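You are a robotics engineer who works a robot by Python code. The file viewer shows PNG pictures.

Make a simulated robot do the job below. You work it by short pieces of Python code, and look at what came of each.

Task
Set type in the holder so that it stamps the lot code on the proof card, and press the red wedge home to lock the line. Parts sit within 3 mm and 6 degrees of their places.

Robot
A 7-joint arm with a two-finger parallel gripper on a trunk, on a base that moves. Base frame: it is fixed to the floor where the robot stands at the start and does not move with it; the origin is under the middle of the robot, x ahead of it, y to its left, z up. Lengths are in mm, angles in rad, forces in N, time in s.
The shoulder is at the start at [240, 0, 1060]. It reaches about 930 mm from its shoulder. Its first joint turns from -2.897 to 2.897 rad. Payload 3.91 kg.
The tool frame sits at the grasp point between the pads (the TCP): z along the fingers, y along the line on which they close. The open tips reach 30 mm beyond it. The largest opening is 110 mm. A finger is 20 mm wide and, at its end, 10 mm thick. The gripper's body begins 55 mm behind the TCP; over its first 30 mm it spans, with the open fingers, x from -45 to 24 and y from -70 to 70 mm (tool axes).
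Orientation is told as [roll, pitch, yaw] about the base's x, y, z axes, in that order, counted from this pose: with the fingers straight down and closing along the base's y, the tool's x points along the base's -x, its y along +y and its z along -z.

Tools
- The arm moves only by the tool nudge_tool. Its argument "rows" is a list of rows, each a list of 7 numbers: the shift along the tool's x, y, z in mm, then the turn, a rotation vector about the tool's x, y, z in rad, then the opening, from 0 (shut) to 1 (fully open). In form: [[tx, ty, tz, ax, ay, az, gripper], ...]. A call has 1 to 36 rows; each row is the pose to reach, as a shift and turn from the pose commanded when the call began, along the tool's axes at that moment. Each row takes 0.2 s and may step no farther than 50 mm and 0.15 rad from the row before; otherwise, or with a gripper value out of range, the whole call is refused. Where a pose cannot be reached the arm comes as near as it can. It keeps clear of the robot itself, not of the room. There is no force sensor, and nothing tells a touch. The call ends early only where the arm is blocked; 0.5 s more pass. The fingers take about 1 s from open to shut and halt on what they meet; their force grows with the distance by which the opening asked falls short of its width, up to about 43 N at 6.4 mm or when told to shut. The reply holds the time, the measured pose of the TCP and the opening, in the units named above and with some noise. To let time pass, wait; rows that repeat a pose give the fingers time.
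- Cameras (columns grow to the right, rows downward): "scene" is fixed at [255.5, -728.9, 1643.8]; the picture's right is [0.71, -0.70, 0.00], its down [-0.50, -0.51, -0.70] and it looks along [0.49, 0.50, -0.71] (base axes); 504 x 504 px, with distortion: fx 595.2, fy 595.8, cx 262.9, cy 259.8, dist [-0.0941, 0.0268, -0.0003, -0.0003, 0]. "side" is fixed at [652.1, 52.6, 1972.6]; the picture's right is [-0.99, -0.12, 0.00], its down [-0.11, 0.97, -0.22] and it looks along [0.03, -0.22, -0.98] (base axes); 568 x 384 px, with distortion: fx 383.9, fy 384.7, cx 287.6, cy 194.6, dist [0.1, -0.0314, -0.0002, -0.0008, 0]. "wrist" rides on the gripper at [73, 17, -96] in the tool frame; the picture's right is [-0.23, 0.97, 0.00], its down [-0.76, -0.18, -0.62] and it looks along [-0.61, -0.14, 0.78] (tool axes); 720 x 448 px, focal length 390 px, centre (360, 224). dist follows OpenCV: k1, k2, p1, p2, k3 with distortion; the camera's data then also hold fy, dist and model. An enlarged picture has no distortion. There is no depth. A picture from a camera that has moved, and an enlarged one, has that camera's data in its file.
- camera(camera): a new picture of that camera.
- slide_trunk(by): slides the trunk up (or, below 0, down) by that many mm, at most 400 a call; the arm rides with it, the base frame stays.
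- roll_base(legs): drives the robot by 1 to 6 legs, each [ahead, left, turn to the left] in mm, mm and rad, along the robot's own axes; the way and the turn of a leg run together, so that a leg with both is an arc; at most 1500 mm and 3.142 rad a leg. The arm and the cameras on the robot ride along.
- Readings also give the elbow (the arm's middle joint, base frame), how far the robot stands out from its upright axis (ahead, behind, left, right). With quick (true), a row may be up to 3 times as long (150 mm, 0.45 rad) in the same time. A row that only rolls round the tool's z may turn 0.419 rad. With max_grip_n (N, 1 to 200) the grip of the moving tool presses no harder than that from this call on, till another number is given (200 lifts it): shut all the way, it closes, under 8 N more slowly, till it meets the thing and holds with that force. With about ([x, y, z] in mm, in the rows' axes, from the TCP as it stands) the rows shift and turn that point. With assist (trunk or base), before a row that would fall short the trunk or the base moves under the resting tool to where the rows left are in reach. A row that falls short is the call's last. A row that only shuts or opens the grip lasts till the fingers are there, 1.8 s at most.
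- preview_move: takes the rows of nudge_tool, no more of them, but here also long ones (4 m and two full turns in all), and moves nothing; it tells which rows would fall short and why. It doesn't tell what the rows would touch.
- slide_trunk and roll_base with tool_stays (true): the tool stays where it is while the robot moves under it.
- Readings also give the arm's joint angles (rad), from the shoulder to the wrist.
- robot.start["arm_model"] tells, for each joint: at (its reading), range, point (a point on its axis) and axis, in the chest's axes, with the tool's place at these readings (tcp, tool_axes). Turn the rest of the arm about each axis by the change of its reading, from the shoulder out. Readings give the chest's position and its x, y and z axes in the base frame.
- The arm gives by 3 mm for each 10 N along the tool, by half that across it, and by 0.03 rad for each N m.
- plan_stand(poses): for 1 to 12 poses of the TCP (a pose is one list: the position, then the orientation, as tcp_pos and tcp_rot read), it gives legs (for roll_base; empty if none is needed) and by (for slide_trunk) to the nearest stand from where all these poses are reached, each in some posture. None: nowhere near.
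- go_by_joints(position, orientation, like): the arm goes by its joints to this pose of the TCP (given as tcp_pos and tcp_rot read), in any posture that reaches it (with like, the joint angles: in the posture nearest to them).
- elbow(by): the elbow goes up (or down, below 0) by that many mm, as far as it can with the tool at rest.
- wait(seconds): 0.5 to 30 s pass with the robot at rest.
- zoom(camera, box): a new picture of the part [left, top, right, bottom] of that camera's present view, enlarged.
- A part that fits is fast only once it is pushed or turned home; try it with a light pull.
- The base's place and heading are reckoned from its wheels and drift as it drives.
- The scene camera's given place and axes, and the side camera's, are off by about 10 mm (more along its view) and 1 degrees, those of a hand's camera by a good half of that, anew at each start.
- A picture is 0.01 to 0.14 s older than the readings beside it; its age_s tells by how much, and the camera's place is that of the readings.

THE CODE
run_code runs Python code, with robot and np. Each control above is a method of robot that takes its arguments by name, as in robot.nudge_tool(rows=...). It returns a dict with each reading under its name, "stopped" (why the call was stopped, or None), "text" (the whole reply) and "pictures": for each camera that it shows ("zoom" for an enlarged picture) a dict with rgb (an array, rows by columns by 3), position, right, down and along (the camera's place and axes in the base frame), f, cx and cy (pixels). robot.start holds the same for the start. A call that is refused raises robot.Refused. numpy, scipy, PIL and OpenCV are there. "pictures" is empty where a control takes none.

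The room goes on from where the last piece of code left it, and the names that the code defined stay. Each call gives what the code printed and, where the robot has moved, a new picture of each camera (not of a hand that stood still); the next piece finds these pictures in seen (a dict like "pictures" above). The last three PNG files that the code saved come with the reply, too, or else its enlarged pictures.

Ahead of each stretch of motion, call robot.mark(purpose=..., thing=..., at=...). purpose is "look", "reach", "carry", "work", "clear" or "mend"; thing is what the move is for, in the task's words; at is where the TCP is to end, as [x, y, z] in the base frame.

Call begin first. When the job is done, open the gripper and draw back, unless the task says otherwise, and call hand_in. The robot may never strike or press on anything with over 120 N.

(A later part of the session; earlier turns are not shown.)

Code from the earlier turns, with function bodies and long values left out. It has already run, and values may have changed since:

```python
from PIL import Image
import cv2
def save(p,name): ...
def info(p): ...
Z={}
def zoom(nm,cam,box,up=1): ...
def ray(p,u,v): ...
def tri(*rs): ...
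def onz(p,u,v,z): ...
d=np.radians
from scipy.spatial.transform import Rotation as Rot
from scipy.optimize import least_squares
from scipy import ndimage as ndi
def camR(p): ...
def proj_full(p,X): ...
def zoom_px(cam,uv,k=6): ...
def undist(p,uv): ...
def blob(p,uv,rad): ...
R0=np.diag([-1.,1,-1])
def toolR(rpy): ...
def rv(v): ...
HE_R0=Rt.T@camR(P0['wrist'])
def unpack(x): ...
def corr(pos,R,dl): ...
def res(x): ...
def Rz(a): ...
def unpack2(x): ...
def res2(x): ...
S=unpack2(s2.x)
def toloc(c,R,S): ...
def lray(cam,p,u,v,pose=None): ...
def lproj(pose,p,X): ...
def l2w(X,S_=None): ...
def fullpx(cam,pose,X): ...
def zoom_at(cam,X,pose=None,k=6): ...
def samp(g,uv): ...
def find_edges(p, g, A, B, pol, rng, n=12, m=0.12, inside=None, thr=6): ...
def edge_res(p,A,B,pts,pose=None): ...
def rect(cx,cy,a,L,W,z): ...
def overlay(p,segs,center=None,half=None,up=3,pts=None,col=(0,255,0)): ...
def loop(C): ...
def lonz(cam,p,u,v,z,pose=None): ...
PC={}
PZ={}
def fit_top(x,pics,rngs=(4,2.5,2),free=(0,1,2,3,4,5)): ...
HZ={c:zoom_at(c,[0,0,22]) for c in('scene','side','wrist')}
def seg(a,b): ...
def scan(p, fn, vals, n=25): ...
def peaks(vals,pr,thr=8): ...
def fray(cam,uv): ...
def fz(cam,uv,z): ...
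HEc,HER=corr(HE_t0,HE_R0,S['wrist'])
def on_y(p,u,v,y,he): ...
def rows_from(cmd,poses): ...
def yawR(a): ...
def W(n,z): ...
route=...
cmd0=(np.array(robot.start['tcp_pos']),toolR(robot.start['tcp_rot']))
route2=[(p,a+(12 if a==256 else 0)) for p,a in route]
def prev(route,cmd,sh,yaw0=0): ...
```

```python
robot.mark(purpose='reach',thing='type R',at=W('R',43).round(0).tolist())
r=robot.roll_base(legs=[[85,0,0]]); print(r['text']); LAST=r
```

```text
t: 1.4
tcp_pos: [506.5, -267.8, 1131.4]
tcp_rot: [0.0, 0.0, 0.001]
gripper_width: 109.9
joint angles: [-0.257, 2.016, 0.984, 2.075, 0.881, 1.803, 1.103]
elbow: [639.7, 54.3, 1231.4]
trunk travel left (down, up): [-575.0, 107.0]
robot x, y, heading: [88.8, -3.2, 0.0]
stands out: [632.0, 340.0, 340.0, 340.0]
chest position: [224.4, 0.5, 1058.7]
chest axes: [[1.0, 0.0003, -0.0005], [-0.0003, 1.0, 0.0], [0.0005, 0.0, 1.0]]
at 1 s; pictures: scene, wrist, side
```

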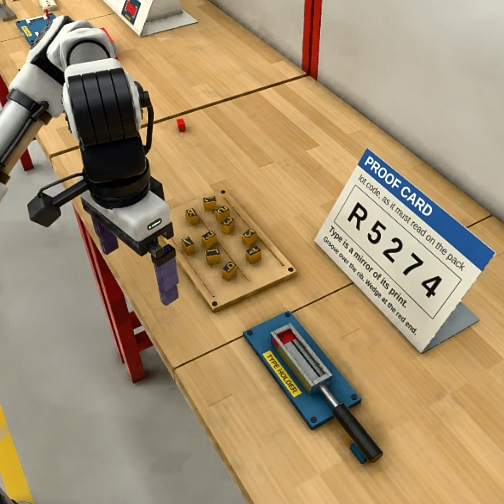

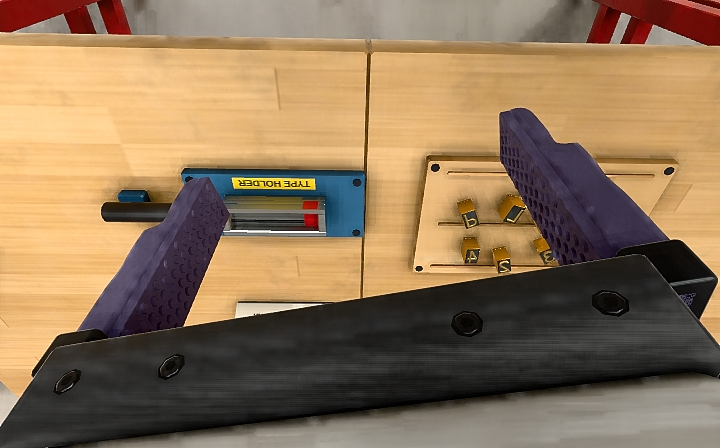

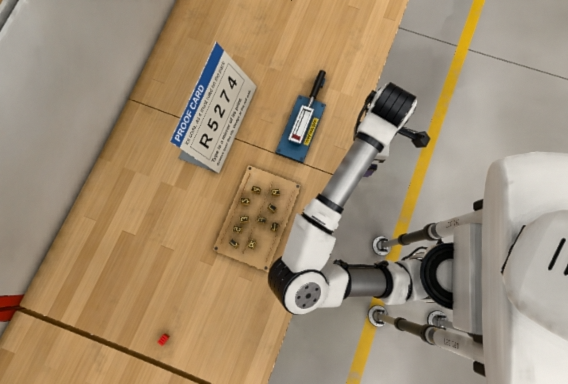

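```python
pw=seen['wrist']; Rt=toolR(r['tcp_rot']); print(Rt.T@(pw['position']-np.array(r['tcp_pos'])),np.array2string(Rot.from_matrix(HE_R0.T@Rt.T@camR(pw)).as_rotvec(),precision=4))
BOLT={n:S['R'].T@(v-S['o']) for n,v in S['pts'].items()}; print(BOLT)
def wrist_pose_guess(pw,S_=None):
    S_=S_ or S; return toloc(*corr(pw['position'],camR(pw),S_['wrist']),S_)
def bolt_obs(pose,names,tiles=None):
    out=[]
    for n in names:
        X=BOLT[n]; p=zoom_at('wrist',X,pose); z=lproj(pose,p,X); dep=(X-pose[0])@pose[1][:,2]
        c,a,lh,m,o=blob(p,z,4.7*p['f']/dep); c=c+0.5
        out.append((n,np.array([(c[0]-p['cx'])/p['f'],(c[1]-p['cy'])/p['f']])))
        if tiles is not None:
            h=int(12*p['f']/dep); t=cv2.resize(cv2.getRectSubPix(p['rgb'],(2*h,2*h),tuple(map(float,c-.5))),(160,160)); cv2.drawMarker(t,(80,80),(255,0,0),cv2.MARKER_CROSS,10); tiles.append(t)
    return out
def pnp(pose,pts,edges=(),sig=0.5,F=2341.4):
    def f(x):
        ps=corr(*pose,x); o=[]
        for X,xy in pts:
            q=(X-ps[0])@ps[1]; o.append((q[:2]/q[2]-xy)*F/sig)
        for p,A,B,e,w in edges: o.append(edge_res(p,A,B,e,ps)*w)
        o.append(x/[5,5,5,.02,.02,.02]); return np.concatenate(o)
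    s_=least_squares(f,np.zeros(6),x_scale='jac',loss='soft_l1'); return corr(*pose,s_.x),s_
tl=[];pose=wrist_pose_guess(pw); bo=bolt_obs(pose,['hb1','hb2','tb2','tb3','tb4'],tl); Image.fromarray(np.hstack(tl)).save('tiles.png')
ps,s_=pnp(pose,[(BOLT[n],xy) for n,xy in bo]); print(s_.x,s_.fun,np.sqrt(np.diag(np.linalg.inv(s_.jac.T@s_.jac))))
WV=[dict(pos=pw['position'].copy(),R=camR(pw),pts=[(BOLT[n],xy) for n,xy in bo],edges=[],tcp=np.array(r['tcp_pos']),rot=np.array(r['tcp_rot']))]
FZ=[zoom_px('wrist',(205,205),6),zoom_px('wrist',(520,140),6)]
for i,p in enumerate(FZ):
    p['pose']=(HEc,HER); y=[-55,55][i]
    C=np.array([[10,y,-20],[10,y,30],[-10,y,30],[-10,y,-20.]])
    im=overlay(p,loop(C)[:3],up=2); Image.fromarray((255*(im/255.)**0.6).astype(np.uint8)).save(f'f{i}.png')
```

```text
[ 72.88  18.17 -96.3 ] [-0.0003  0.0005  0.0005]
{'hb1': array([36., 91.,  0.]), 'hb2': array([-36.,  91.,   0.]), 'hb3': array([ 36., -91.,   0.]), 'hb4': array([-36., -91.,   0.]), 'tb1': array([ 95.91, 426.08,  -0.  ]), 'tb2': array([-56.09, 426.02,  -0.  ]), 'tb3': array([ 96.02, 174.08,  -0.  ]), 'tb4': array([-55.98, 174.02,  -0.  ])}
[-1.55  1.09  1.81  0.   -0.   -0.  ] [-0.06  0.01 -0.27 -0.27 -0.06  0.    0.32 -0.05  0.11  0.3  -0.31  0.22  0.36  0.   -0.03 -0.03] [0.53 0.65 0.35 0.   0.   0.  ]
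at 1 s; pictures: tiles.png, f0.png, f1.png
```

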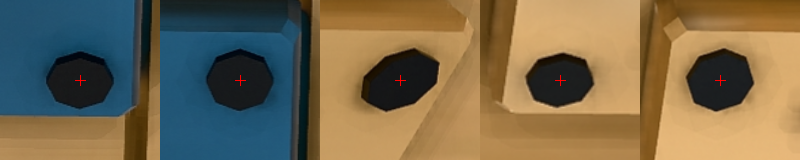

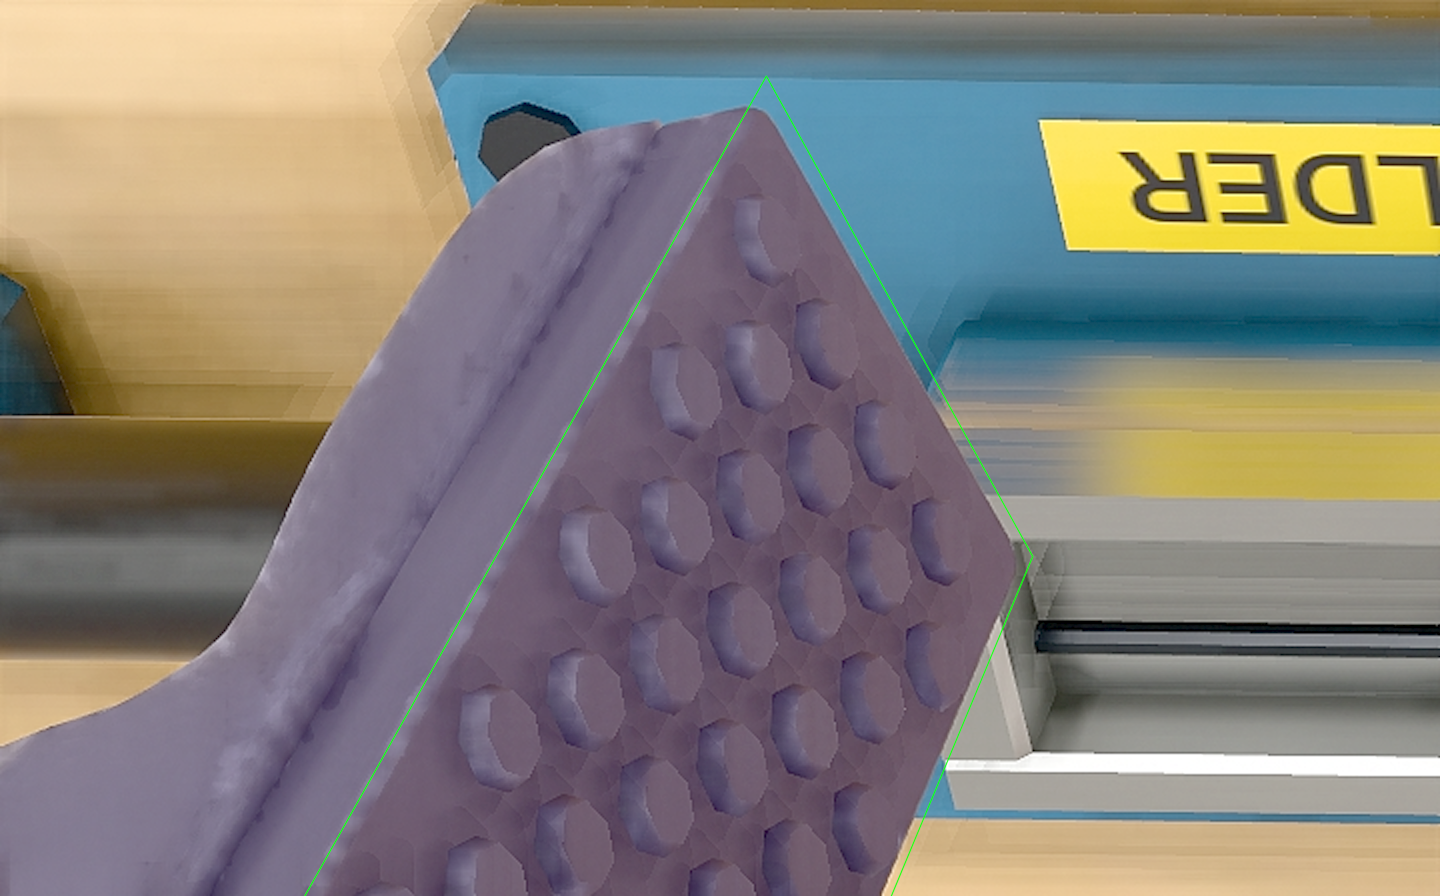

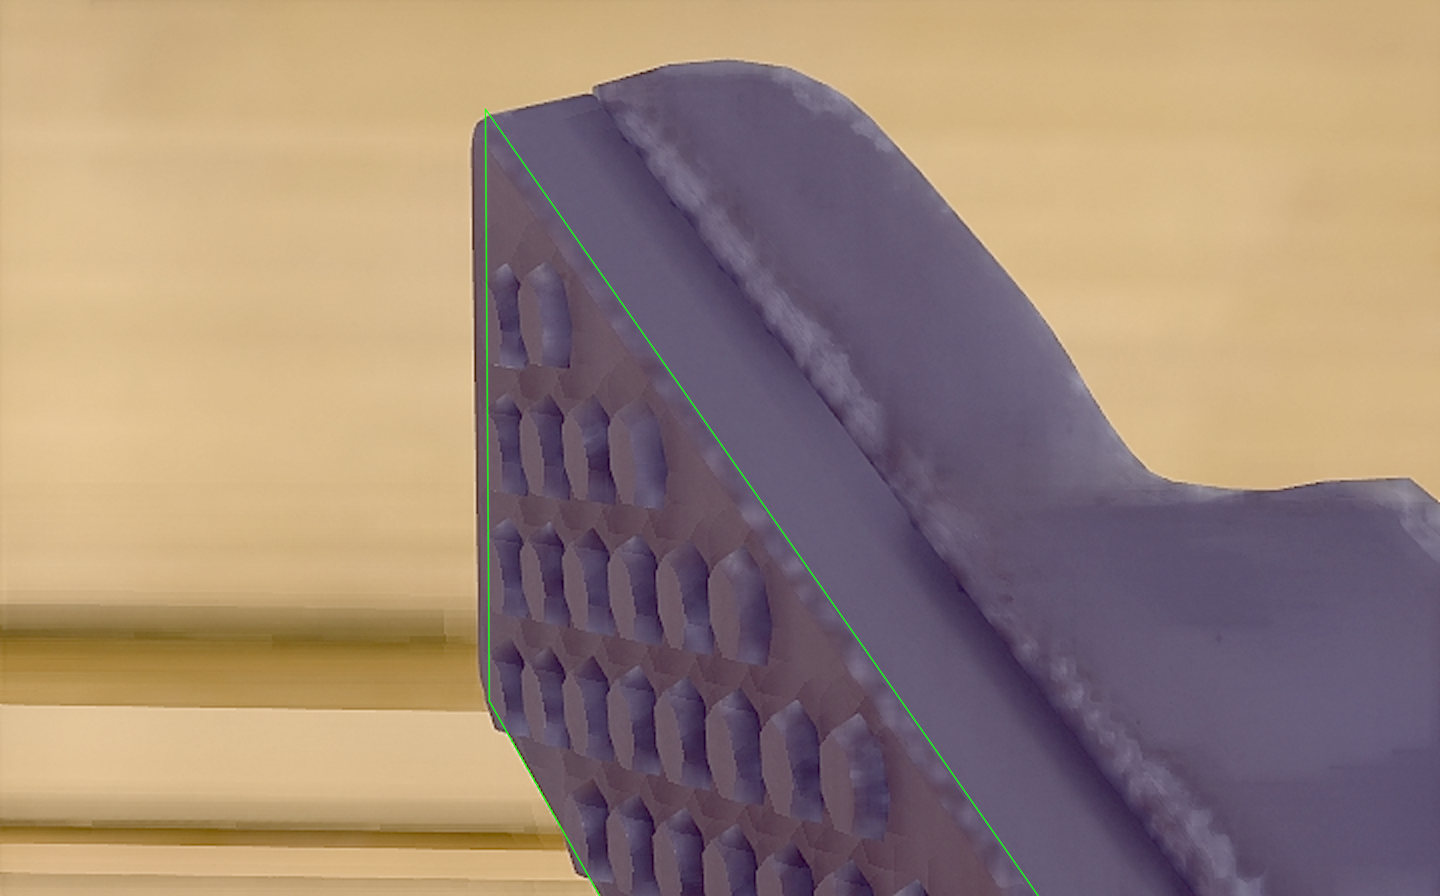

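```python
# finger edge observations (tool frame)
FE=[]
def fe(p,A,B,uv): FE.append((p,A,B,np.array(uv,float)/2))
def FSEG(k,e,hw):
    y=55+e
    return {'Lt':seg([hw,-y,30],[-hw,-y,30]),'Rt':seg([hw,y,30],[-hw,y,30]),'Lf':seg([-hw,-y,30],[-hw,-y,10]),'Lo':seg([hw,-y,30],[hw,-y-4,30]),'Ro':seg([hw,y,30],[hw,y+4,30])}[k]
def refine_line(p,a,b,n=8):
    a=np.array(a)/2;b=np.array(b)/2; g=p['rgb'][...,1].astype(float); tg=(b-a)/np.linalg.norm(b-a); nr=np.array([-tg[1],tg[0]]); ss=np.arange(-3,3.01,.25); o=[]
    for t in np.linspace(0,1,n):
        q=a+(b-a)*t; pr=np.mean([samp(g,q+k*tg+ss[:,None]*nr) for k in(-1,0,1)],0); o.append(q+ss[np.abs(ndi.gaussian_filter1d(pr,2,order=1)).argmax()]*nr)
    return np.array(o)
FOBS=[(FZ[0],'Lt',refine_line(FZ[0],(782,140),(1000,525))),(FZ[1],'Rt',refine_line(FZ[1],(473,160),(478,640))),(FZ[0],'Lf',refine_line(FZ[0],(1003,605),(980,662),4)),(FZ[0],'Lo',refine_line(FZ[0],(675,121),(735,109),4)),(FZ[1],'Ro',refine_line(FZ[1],(500,114),(585,95),4))]
HE_tn=np.array([73,17,-96.3])
def calib(verbose=True):
    global S,HEc,HER,CAL
    n=len(WV)
    def un(x): return x[0:3],rv([x[3],x[4],0])@Rz(x[5]),corr(HE_tn,HE_R0,x[6:12])
    def f(x):
        o_,R_,he=un(x); out=[x[3:5]/0.002,x[6:12]/[4,4,6,.007,.007,.007],[(x[12]-0.4)/0.5,(x[13]-9.8)/0.4]]
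        for p,k,e in FOBS: out.append(edge_res(p,*FSEG(k,x[12],x[13]),e,he)/3)
        for i,v in enumerate(WV):
            nz=x[14+6*i:20+6*i]; out.append(nz/[.5,.5,.5,.0015,.0015,.0015])
            Rt=rv(nz[3:])@v['R']@HE_R0.T; c=v['tcp']+nz[:3]+Rt@he[0]; ps=(R_.T@(c-o_),R_.T@Rt@he[1])
            for X,xy in v['pts']:
                q=(X-ps[0])@ps[1]; out.append((q[:2]/q[2]-xy)*2341/v.get('sig',0.6))
            for p,A,B,e,w in v['edges']: out.append(edge_res(p,A,B,e,ps)*w)
        return np.concatenate(out)
    x0=np.r_[S['o'],0,0,d(-14.1),HE_R0.T@(HEc-HE_tn),Rot.from_matrix(HE_R0.T@HER).as_rotvec(),0.4,9.8,np.zeros(6*n)]
    s_=least_squares(f,x0,x_scale='jac'); o_,R_,he=un(s_.x); S=dict(S,o=o_,R=R_); HEc,HER=he; CAL=s_
    if verbose:
        sd=np.sqrt(np.diag(np.linalg.inv(s_.jac.T@s_.jac)))
        print('cost',round(s_.cost,1),'o',o_,sd[:3],'ang',np.degrees(s_.x[3:6]),'HE',HEc,sd[6:9],np.degrees(s_.x[9:12]),'pad',s_.x[12:14])
        print('view noise',np.round(s_.x[14:].reshape(-1,6)*[1,1,1,1000,1000,1000],1)[-6:])
calib()
TH=lambda: np.arctan2(S['R'][1,0],S['R'][0,0])
# commanded pose
CMD=dict(p=np.array(LAST['tcp_pos']),yaw=0.0005,g=1.0)
def go(poses,**kw):
    global LAST
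    Rc=yawR(CMD['yaw']); rows=[[*map(float,Rc.T@(p-CMD['p'])),0.,0.,float(-(a-CMD['yaw'])),float(g)] for p,a,g in poses]
    r=robot.nudge_tool(rows=rows,**kw); LAST=r
    CMD.update(p=np.array(poses[-1][0],float),yaw=poses[-1][1],g=poses[-1][2])
    print('t',r['t'],'stopped',r['stopped'],'err',np.array(r['tcp_pos'])-CMD['p'],'rot',r['tcp_rot'],'cmd yaw',round((CMD['yaw']+np.pi)%(2*np.pi)-np.pi,4),'w',r['gripper_width'],'q',r['joint angles'],r['trunk travel left (down, up)'])
    if r['stopped'] or 'short' in r['text']: print(r['text'])
    return r
def smooth(t): t=np.clip(t,0,1); return t*t*(3-2*t)
def bez(P,t):
    P=np.array(P,float)
    while len(P)>1: P=P[:-1]*(1-t)+P[1:]*t
    return P[0]
def path(ctrl,yaw1,g1,p0=None,yaw0=None,g0=None,yr=(0,1),gr=(0,.7),step=42,turn=0.28,nmin=2):
    p0=CMD['p'] if p0 is None else p0; yaw0=CMD['yaw'] if yaw0 is None else yaw0; g0=CMD['g'] if g0 is None else g0
    for n in range(nmin,60):
        out=[]
        for t in np.arange(1,n+1)/n:
            u=0.35*t+0.65*smooth(t); ya=np.clip((t-yr[0])/(yr[1]-yr[0]),0,1); ya=0.6*ya+0.4*smooth(ya)
            out.append((bez([p0]+list(ctrl),u),yaw0+(yaw1-yaw0)*ya,g0+(g1-g0)*np.clip((t-gr[0])/(gr[1]-gr[0]),0,1)))
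        ps=np.array([p0]+[o[0] for o in out]); ys=np.array([yaw0]+[o[1] for o in out])
        if np.linalg.norm(np.diff(ps,axis=0),axis=1).max()<=step and np.abs(np.diff(ys)).max()<=turn: return out
OFF=3.0; GD=8.5; ZTOP=21.45
def grasp_local(n,z):
    x,y,a=PC[n][:3]; return np.array([x,y,z])+OFF*np.array([-np.sin(a),np.cos(a),0])
GY={'R':PC['R'][2]+d(90),'5':PC['5'][2]+d(90),'2':PC['2'][2]+d(270),'7':PC['7'][2]+d(90),'4':PC['4'][2]+d(270)}
print({k:np.degrees(v+TH()).round(1) for k,v in GY.items()})
GO=38/110
tgt=l2w(grasp_local('R',ZTOP+30+22))
robot.mark(purpose='reach',thing='type R',at=l2w(grasp_local('R',ZTOP+30-GD)).round(0).tolist())
pp=path([tgt+[-40,-30,150],tgt+[0,0,60],tgt],GY['R']+TH(),GO,yr=(0,.92)); print(len(pp))
try: go(pp)
except robot.Refused as e: print('refused',e)
```

```text
cost 1.6 o [ 669.86 -400.22  870.92] [1.03 0.89 1.41] ang [  0.01   0.02 -14.47] HE [  74.72   20.51 -100.35] [0.48 0.45 1.3 ] [-0.29 -0.05  0.35] pad [0.34 9.66]
view noise [[-0.   0.   0.  -0.1 -0.2 -0. ]]
{'R': np.float64(160.9), '5': np.float64(83.6), '2': np.float64(93.9), '7': np.float64(166.2), '4': np.float64(79.9)}
17
refused row 3 steps farther than a row can; nothing moved
at 1 s; pictures: scene, wrist, side
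```

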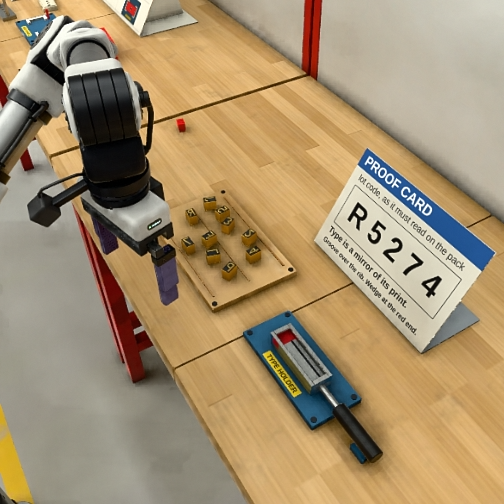

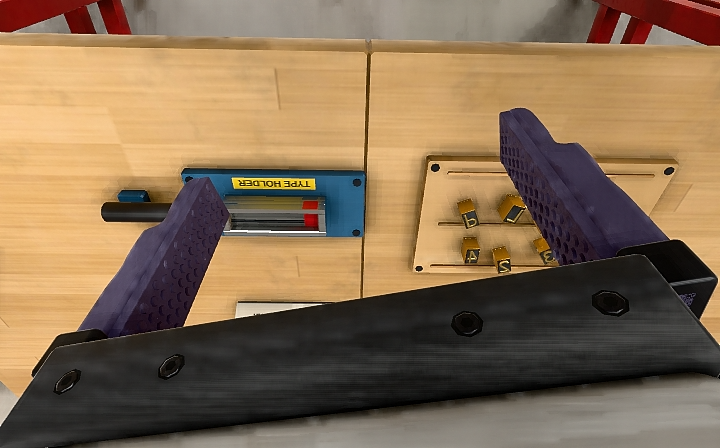

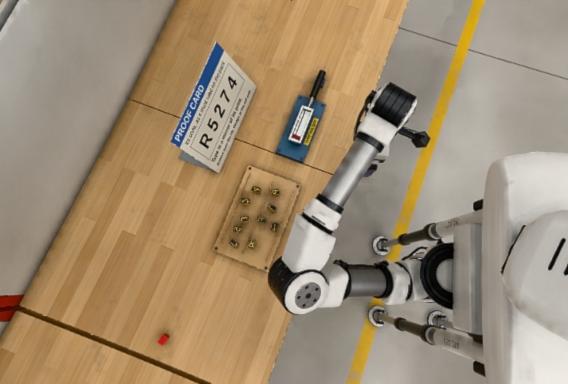

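```python
def path(ctrl,yaw1,g1,p0=None,yaw0=None,g0=None,yr=(0,1),gr=(0,.7),step=42,turn=0.148,nmin=2):
    p0=CMD['p'] if p0 is None else p0; yaw0=CMD['yaw'] if yaw0 is None else yaw0; g0=CMD['g'] if g0 is None else g0
    for n in range(nmin,60):
        out=[]
        for t in np.arange(1,n+1)/n:
            u=0.35*t+0.65*smooth(t); ya=np.clip((t-yr[0])/(yr[1]-yr[0]),0,1); ya=0.85*ya+0.15*smooth(ya)
            out.append((bez([p0]+list(ctrl),u),yaw0+(yaw1-yaw0)*ya,g0+(g1-g0)*np.clip((t-gr[0])/(gr[1]-gr[0]),0,1)))
        ps=np.array([p0]+[o[0] for o in out]); ys=np.array([yaw0]+[o[1] for o in out])
        if np.linalg.norm(np.diff(ps,axis=0),axis=1).max()<=step and np.abs(np.diff(ys)).max()<=turn: return out
pp=path([tgt+[-60,-50,130],tgt+[0,0,50],tgt],GY['R']+TH(),GO,yr=(0,.97)); print(len(pp))
go(pp);
```

```text
22
t 6.0 stopped None err [-0.21 -0.76  0.31] rot [0.002, -0.005, 2.803] cmd yaw 2.8075 w 38.5 q [-0.948, 1.892, 1.538, 1.986, 1.258, 1.475, -0.691] [-575.0, 107.0]
at 6 s; pictures: scene, wrist, side
```

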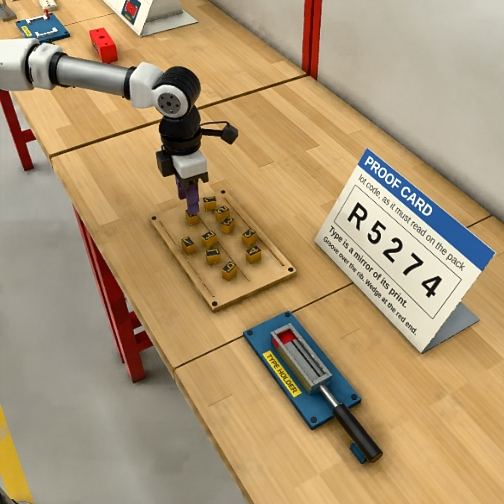

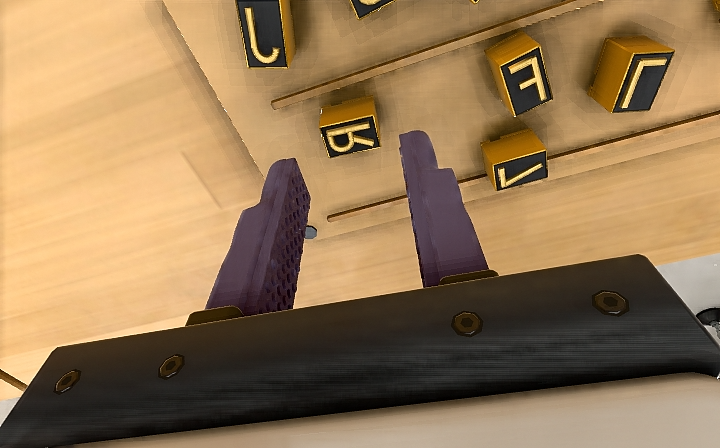

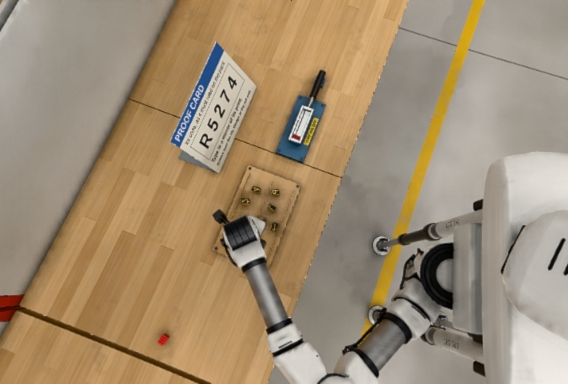

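```python
TL,TW=22.66,14.66
for n in PC:
    PC[n][3:]=[TL,TW,ZTOP]; PC[n],e,_=fit_top(PC[n],PZ[n],rngs=(2,2),free=(0,1,2))
def wguess(pw,r=None):
    r=r or LAST; Rt=camR(pw)@HE_R0.T; c=np.array(r['tcp_pos'])+Rt@HEc; return toloc(c,Rt@HER,S)
def tool_of(pose):
    Rt=pose[1]@HER.T; return pose[0]-Rt@HEc,Rt
def ypr(Rt): return np.degrees(Rot.from_matrix(Rt@R0).as_euler('xyz'))
def locate_tray(names,bolts=(),k=4,show=True):
    pw=robot.camera(camera='wrist')['pictures']['wrist']; pose=wguess(pw); pics={n:zoom_at('wrist',[*PC[n][:2],ZTOP],pose,k) for n in names}
    bo=[(BOLT[n],xy) for n,xy in bolt_obs(pose,bolts)]; ps=pose
    for rng in(1.2,0.6,0.35):
        E=[]
        for n,p in pics.items():
            p['pose']=ps; C=rect(*PC[n]); g=p['rgb'][...,0].astype(float); sc=p['f']/((C.mean(0)-ps[0])@ps[1][:,2])
            for A,B in loop(C):
                e=find_edges(p,g,A,B,1,rng*sc,n=8,inside=C.mean(0))
                if len(e): E.append((p,A,B,e,1/(0.25*sc)))
        ps,s_=pnp(ps,bo,E,sig=1.0)
    for p in pics.values(): p['pose']=ps
    if show: Image.fromarray(np.hstack([overlay(p,loop(rect(*PC[n])),[*PC[n][:2],ZTOP],150,1) for n,p in pics.items()])).save('tiles.png')
    t0,Rt0=tool_of(pose); t1,Rt1=tool_of(ps); print('tool by readings',t0,ypr(Rt0),'by picture',t1,ypr(Rt1),'res',np.median(np.abs(s_.fun)).round(2))
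    v=dict(pos=pw['position'].copy(),R=camR(pw),pts=bo,edges=E,tcp=np.array(LAST['tcp_pos']),rot=np.array(LAST['tcp_rot']),sig=1.0)
    return ps,v,pics
ps,v,pics=locate_tray('RF7LJ'); print(grasp_local('R',43),np.degrees(GY['R']))
```

```text
tool by readings [  0.29 378.82  73.76] [  0.06  -0.28 175.15] by picture [  1.54 379.15  73.56] [  0.12  -0.33 175.24] res 0.14
[  0.34 379.67  43.  ] 175.3244707428218
at 6 s; pictures: tiles.png
```

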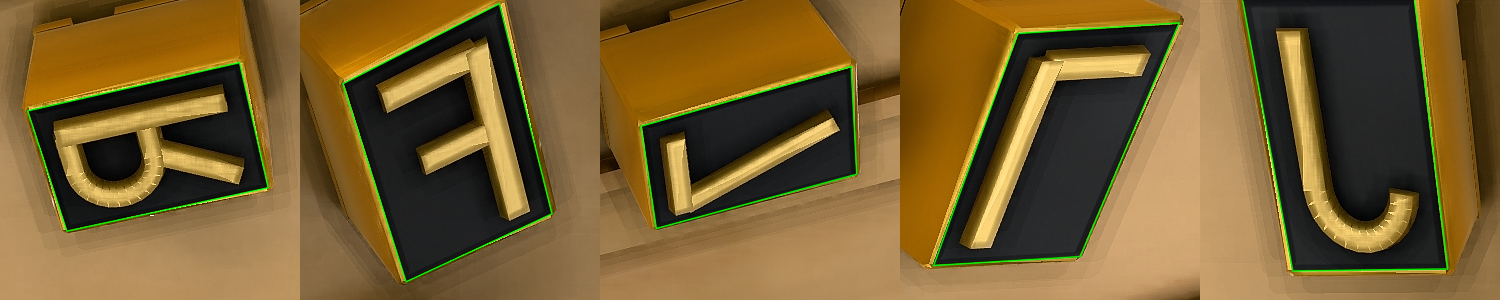

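```python
WV.append(v); calib()
ps,v,pics=locate_tray('RF7LJ',show=False)
t1,Rt1=tool_of(ps)
def finger_segs(t,Rt,w):
    out=[]
    for sg in(-1,1):
        C=np.array([[10,sg*w/2,30],[-10,sg*w/2,30],[-10,sg*(w/2+10),30],[10,sg*(w/2+10),30]]); out+=loop(t+C@Rt.T)
        for c in C: out.append((t+Rt@c,t+Rt@(c-[0,0,15])))
    return out
p=zoom_at('scene',t1-[0,0,30]); a=overlay(p,finger_segs(t1,Rt1,38.5),t1-[0,0,30],110,4); Image.fromarray((255*(a/255.)**0.7).astype(np.uint8)).save('a.png')
p=zoom_at('wrist',t1-[0,0,25],ps,3.5); a=overlay(p,finger_segs(t1,Rt1,38.5),up=2); Image.fromarray((255*(a/255.)**0.7).astype(np.uint8)).save('b.png')
```

```text
cost 7.2 o [ 669.08 -400.26  871.78] [0.58 0.42 0.89] ang [  0.01   0.02 -14.49] HE [  75.19   20.56 -101.14] [0.3  0.27 0.79] [-0.29 -0.02  0.35] pad [0.67 9.72]
view noise [[-0.2 -0.1  0.1 -0.3 -0.1 -0.5]
 [ 0.2  0.1 -0.1  0.   0.1  0.6]]
tool by readings [  0.9  379.05  72.88] [  0.06  -0.28 175.17] by picture [  1.04 379.27  72.78] [  0.08  -0.28 175.22] res 0.15
at 6 s; pictures: a.png, b.png
```

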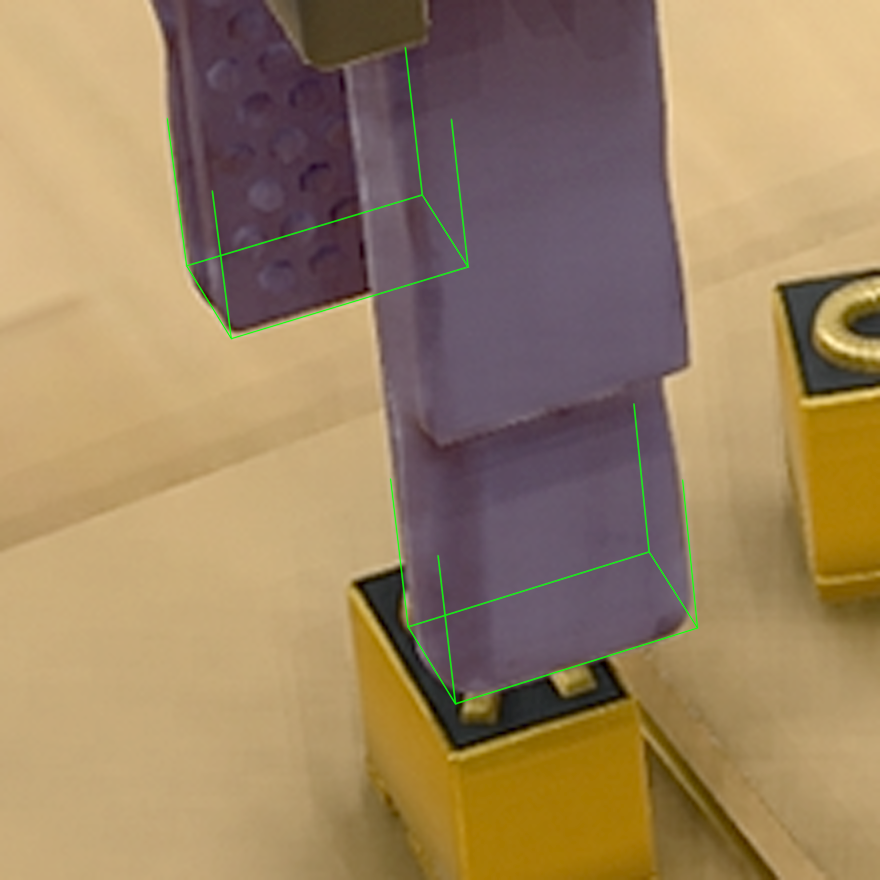

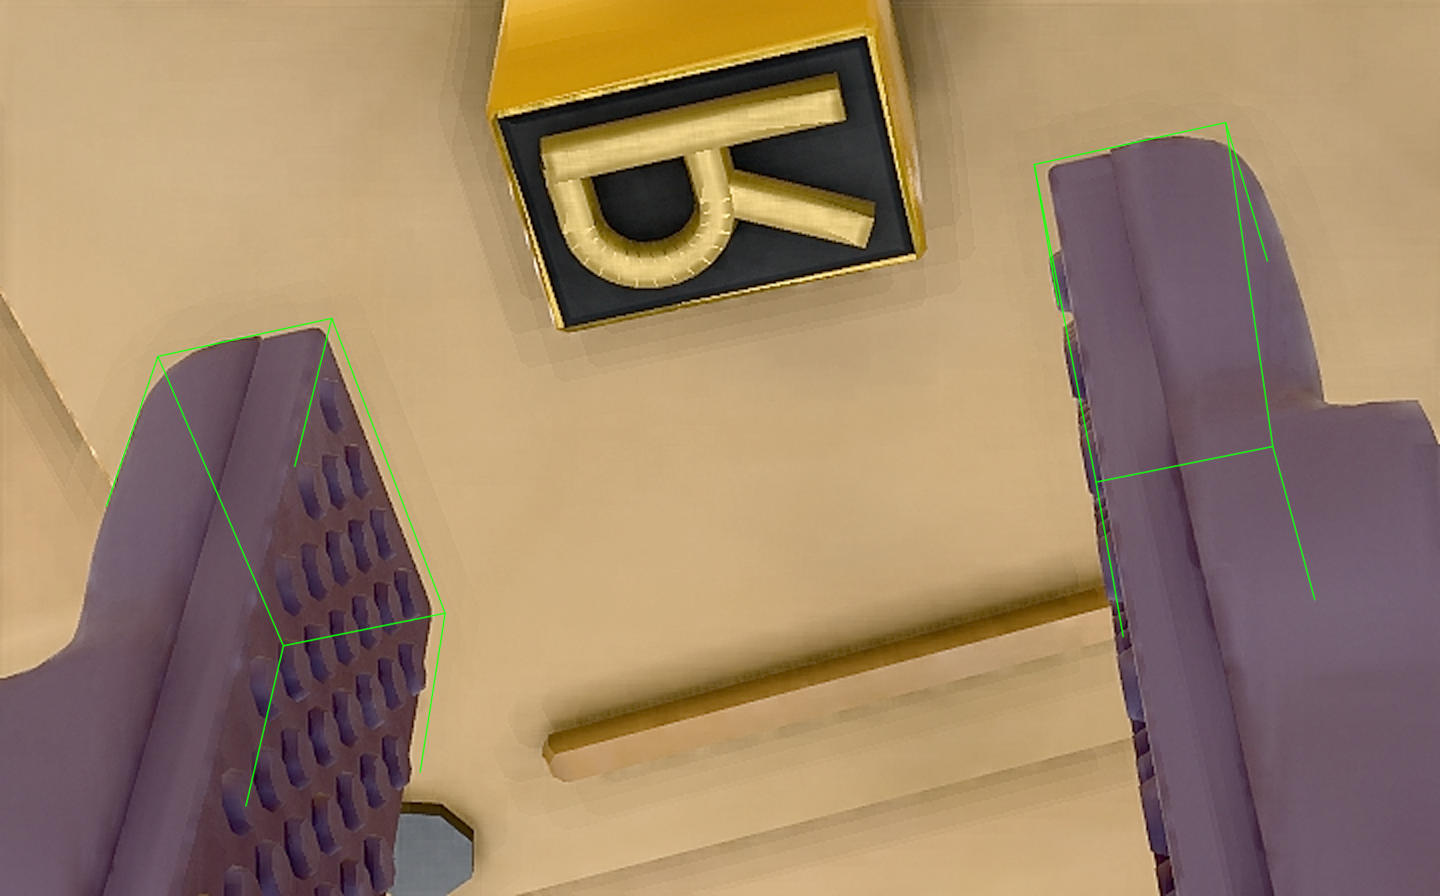

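```python
def rel_target(tloc,yawloc,t1,Rt1):
    # commanded pose that brings the tool from its measured place to tloc
    dy=(yawloc-d(ypr(Rt1)[2])+np.pi)%(2*np.pi)-np.pi
    return CMD['p']+S['R']@(tloc-t1),CMD['yaw']+dy
def grasp(n,ps,force=20):
    t1,Rt1=tool_of(ps); p,a=rel_target(grasp_local(n,ZTOP+30-GD),GY[n],t1,Rt1)
    pp=path([p+[0,0,14],p],a,CMD['g'],step=12,nmin=4)
    go(pp+[(p,a,0.0)],max_grip_n=force)
grasp('R',ps)
```

```text
t 8.6 stopped None err [ 0.37  0.77 -0.37] rot [0.005, 0.0, 2.812] cmd yaw 2.8094 w 23.3 q [-0.946, 1.859, 1.592, 2.011, 1.314, 1.428, -0.712] [-575.0, 107.0]
at 9 s; pictures: scene, wrist, side
```

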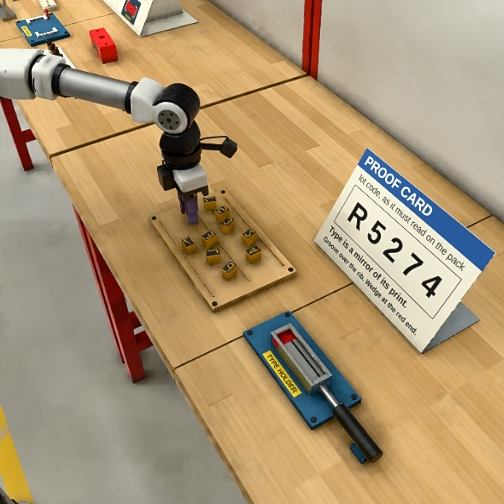

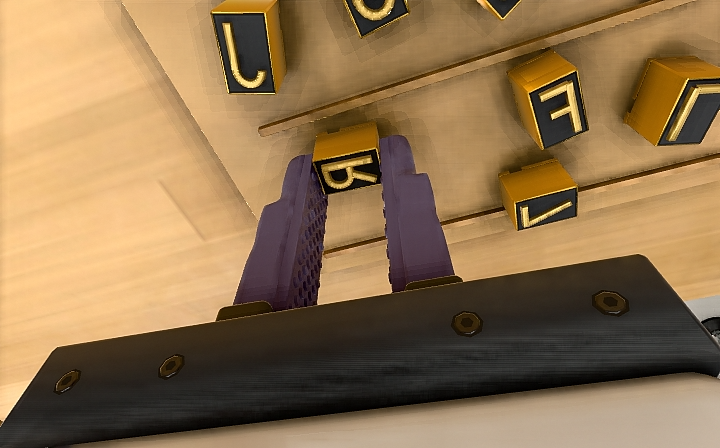

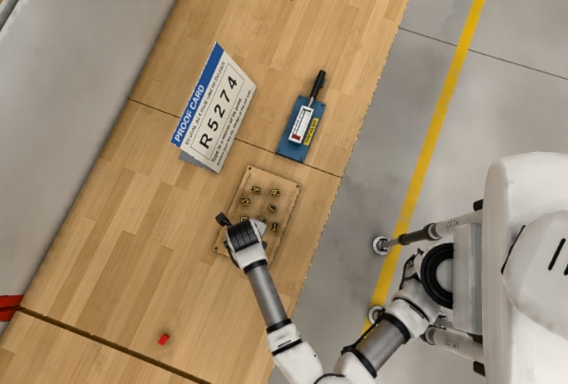

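```python
ps,v,pics=locate_tray('F7LJ',show=False); WV.append(v); calib()
def held_fit(ps,x0,free=(0,1,2),k=6,show='held.png',skip=None):
    # x=(x,y,yaw,L,W,z) of the top face, in the holder frame
    p=zoom_at('wrist',[x0[0],x0[1],x0[5]-5],ps,k); x=np.array(x0,float); free=list(free); g=p['rgb'][...,0].astype(float); sc=p['f']/((np.array([x[0],x[1],x[5]])-ps[0])@ps[1][:,2])
    t,Rt=tool_of(ps)
    for rng in(1.5,0.7,0.35):
        C=rect(*x); E=[]
        for i,(A,B) in enumerate(loop(C)):
            if ((A+B)/2-C.mean(0))@Rt[:,1]>8: continue   # hidden by the finger
            E.append((i,find_edges(p,g,A,B,1,rng*sc,n=14,m=0.15,inside=C.mean(0),thr=4)))
        def f(y):
            xx=x.copy(); xx[free]=y; L=loop(rect(*xx)); return np.concatenate([edge_res(p,*L[i],e) for i,e in E])
        s_=least_squares(f,x[free],loss='soft_l1',f_scale=0.7); x[free]=s_.x
    C=rect(x[0],x[1],x[2],24,16,x[5]-22)
    a=overlay(p,loop(rect(*x))+loop(C),up=2,pts=np.vstack([e for i,e in E])); Image.fromarray((255*(a/255.)**0.75).astype(np.uint8)).save(show)
    inh=Rt.T@(np.array([x[0],x[1],x[5]])-t); print('piece',x[[0,1,5]],np.degrees(x[2]).round(2),'in hand',inh,'rel yaw',(np.degrees(x[2])-ypr(Rt)[2]).round(2),'res',np.median(np.abs(s_.fun)).round(2),len(s_.fun))
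    return x,inh
ps,v,pics=locate_tray('F7LJ',show=False)
xh,INH=held_fit(ps,PC['R']); print(PC['R'])
```

```text
tool by readings [  0.39 381.08  42.38] [  0.26   0.08 175.62] by picture [ -0.17 380.07  42.72] [  0.38   0.18 175.56] res 0.16
cost 14.2 o [ 669.48 -399.86  871.16] [0.51 0.34 0.79] ang [  0.04   0.03 -14.45] HE [  74.95   20.41 -100.86] [0.27 0.24 0.73] [-0.26  0.01  0.35] pad [0.53 9.69]
view noise [[-0.1  0.1 -0.1 -0.2 -0.2 -0.2]
 [ 0.5  0.5 -0.2  0.6 -0.   1.1]
 [-0.5 -0.5  0.3 -0.7  0.  -0.6]]
tool by readings [  0.35 380.61  42.81] [  0.29   0.1  175.58] by picture [  0.04 379.93  43.12] [  0.27   0.16 175.52] res 0.19
piece [  3.25 379.62  21.45] 85.17 in hand [ 3.17 -0.04 21.68] rel yaw -90.34 res 0.54 42
[  3.33 379.42   1.49  22.66  14.66  21.45]
at 9 s; pictures: held.png
```

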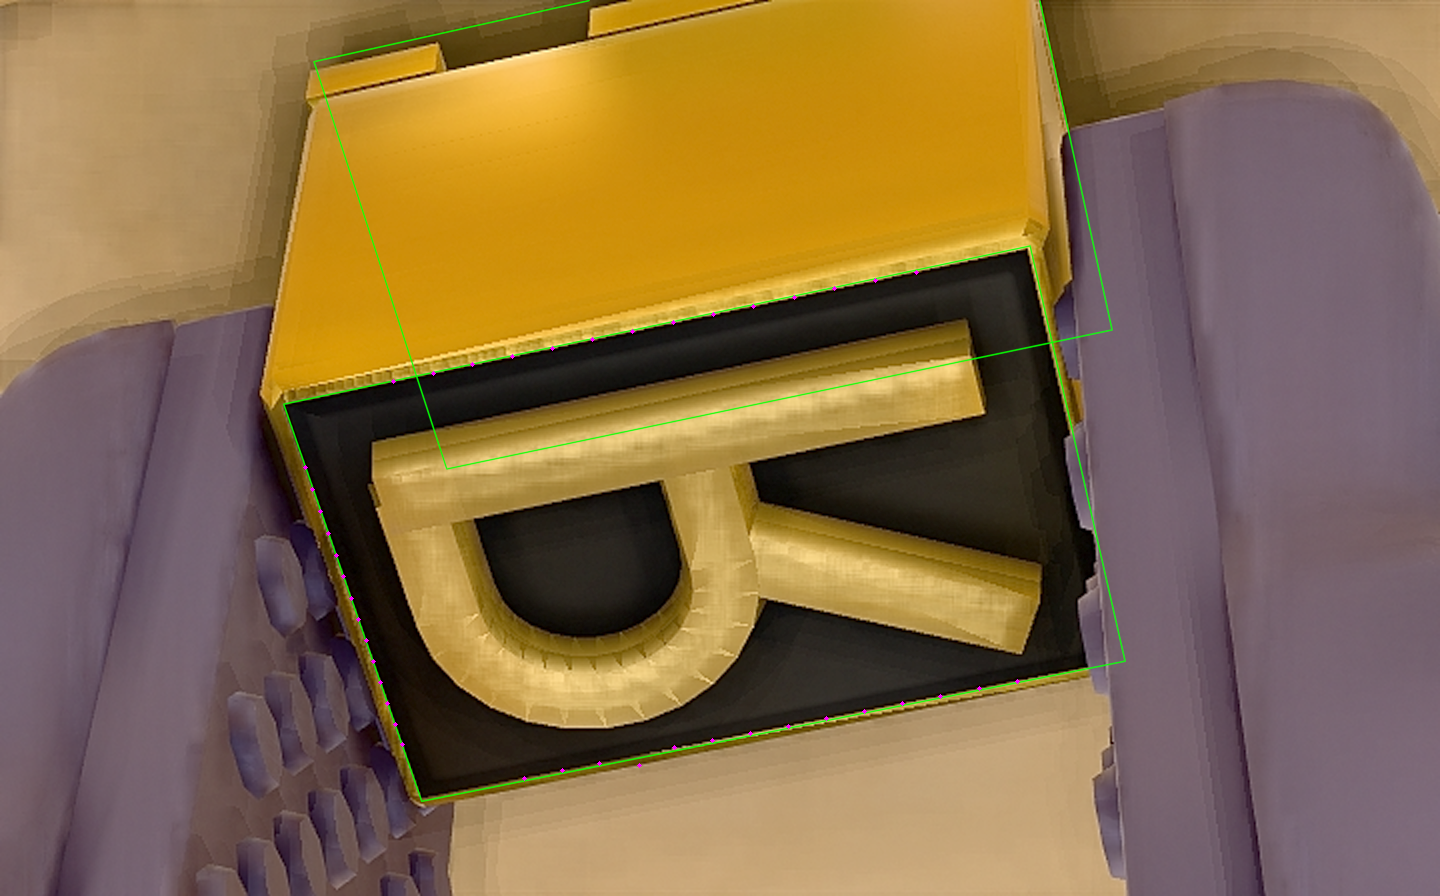

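```python
def w2l(p): return S['R'].T@(np.array(p)-S['o'])
def show_path(pp):
    for p,a,g in pp: print('  ',w2l(p).round(0),round(np.degrees(a-TH())),round(g,2),end=';')
    print()
ZFLOOR=17.4; ZWALL=27.4; VEND=-48.75
def tool_for_piece(X,ang,inh,relyaw):
    # tool place (holder frame) for the piece's top centre at X
    ty=ang-relyaw; return np.array(X)-yawR(ty)@inh,ty
REL=d(-90.3)
def carry(name,V,zbot,ang,inh,rel,zfinal_tcp=None,run=True,side=0):
    tl,ty=tool_for_piece([0,V,zbot+22],ang,inh,rel); tgt=l2w(tl); p0=CMD['p']; up=np.array([0,0,1.]); vv=S['R'][:,1]
    pp=path([p0+45*up,p0+85*up,tgt+55*up+side*vv,tgt+22*up+side*vv*.5,tgt],ty+TH(),0.0,yr=(0.1,.92),step=44)
    show_path(pp)
    if run:
        robot.mark(purpose='carry',thing=name,at=(tgt-[0,0,zbot-ZFLOOR]).round(0).tolist()); go(pp)
carry('type R',VEND+8+1.5,34,0,INH,REL)
```

```text
[  0. 380.  47.] 175 0.0;   [  0. 379.  53.] 175 0.0;   [  0. 378.  59.] 173 0.0;   [  0. 376.  66.] 169 0.0;   [  0. 370.  74.] 165 0.0;   [  0. 359.  82.] 161 0.0;   [  0. 343.  90.] 157 0.0;   [  0. 320.  97.] 152 0.0;   [  0. 290. 104.] 148 0.0;   [  0. 255. 109.] 143 0.0;   [  0. 215. 112.] 139 0.0;   [  0. 172. 115.] 134 0.0;   [ -0. 129. 115.] 129 0.0;   [ -0.  89. 114.] 125 0.0;   [ -0.  53. 112.] 120 0.0;   [ -0.  24. 108.] 116 0.0;   [ -0.   1. 104.] 111 0.0;   [ -0. -15.  99.] 107 0.0;   [ -0. -26.  95.] 102 0.0;   [ -0. -32.  90.] 98 0.0;   [ -0. -35.  86.] 94 0.0;   [ -0. -36.  82.] 91 0.0;   [ -0. -36.  80.] 90 0.0;   [ -0. -36.  78.] 90 0.0;
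t 13.8 stopped None err [-0.47  0.45  0.68] rot [0.002, 0.0, 1.326] cmd yaw 1.3239 w 23.3 q [0.112, 1.824, 1.583, 1.574, 1.318, 1.559, 0.133] [-575.0, 107.0]
at 14 s; pictures: scene, wrist, side
```

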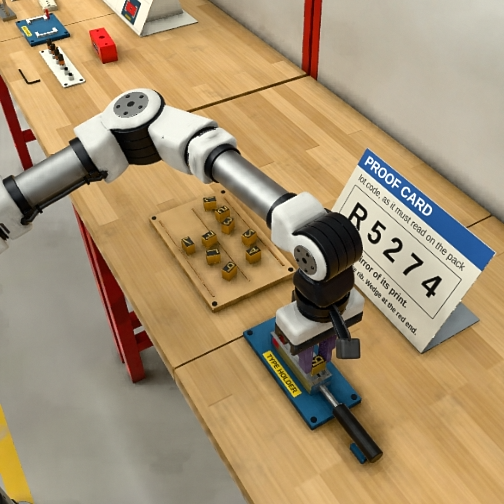

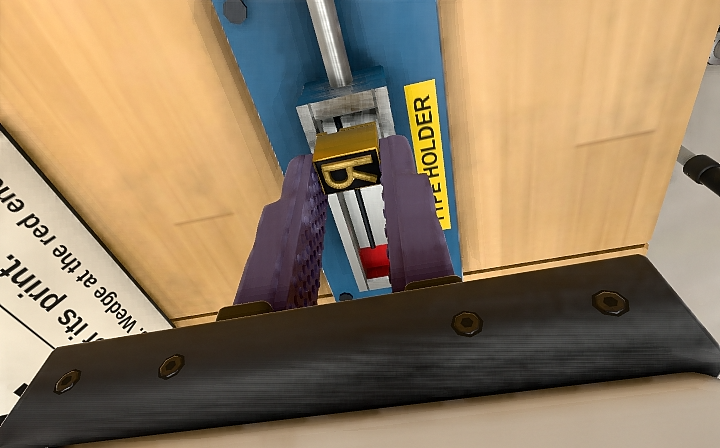

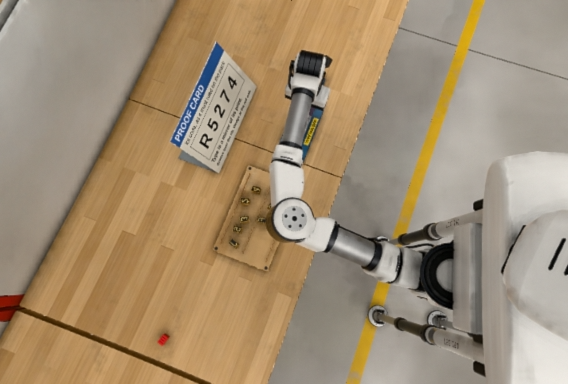

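```python
# label rectangle from the start pictures
def yel(p): a=p['rgb'].astype(float); return a[...,0]-a[...,2]
a=lonz('scene',Z['hold2'],146/2,422/2,-0.6); b=lonz('scene',Z['hold2'],430/2,983/2,-0.6); print(a,b)
xl=np.array([(a[0]+b[0])/2,(a[1]+b[1])/2,0,abs(a[0]-b[0]),abs(a[1]-b[1]),-0.5])
for rng in(4,2):
    C=rect(*xl); E=[(p,i,find_edges(p,yel(p),A,B,-1,rng,inside=C.mean(0))) for p in HZ.values() for i,(A,B) in enumerate(loop(C))]
    s_=least_squares(lambda x:np.concatenate([edge_res(p,*loop(rect(*x))[i],e) for p,i,e in E]),xl,loss='soft_l1',f_scale=.3); xl=s_.x
print('label',xl,np.median(np.abs(s_.fun)))
xo=np.array([0,0,0,36.8,113.5,27.4])
for rng in(3,2):
    C=rect(*xo); E=[(p,i,find_edges(p,p['rgb'].astype(float).mean(2),A,B,0,rng,inside=C.mean(0),m=.2)) for p in HZ.values() for i,(A,B) in enumerate(loop(C))]
    s_=least_squares(lambda x:np.concatenate([edge_res(p,*loop(rect(*x))[i],e) for p,i,e in E]),xo,loss='soft_l1',f_scale=.3); xo=s_.x
print('outer',np.round(xo,3),np.median(np.abs(s_.fun)))
pw=seen['wrist']; pose=wguess(pw)
p=zoom_at('wrist',[-5,-45,27],pose,3); Image.fromarray(overlay(p,loop(rect(*xl))+loop(rect(*xo))+loop(rect(0,0,0,24.8,97.5,26.2)),up=2)).save('a.png')
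p=zoom_at('wrist',[0,30,27],pose,3); Image.fromarray(overlay(p,loop(rect(*xl))+loop(rect(*xo))+loop(rect(0,0,0,24.8,97.5,26.2)),up=2)).save('b.png')
p=zoom_at('scene',[0,-35,40]); Image.fromarray(overlay(p,[],up=2)).save('c.png')
```

```text
[-25.81  45.18  -0.6 ] [-39.78 -44.67  -0.6 ]
label [-33.06   0.02   0.    14.04  90.    -0.15] 0.06507385948422313
outer [ -0.02   0.06   0.    36.82 113.63  27.39] 0.06554518370963494
at 14 s; pictures: a.png, b.png, c.png
```

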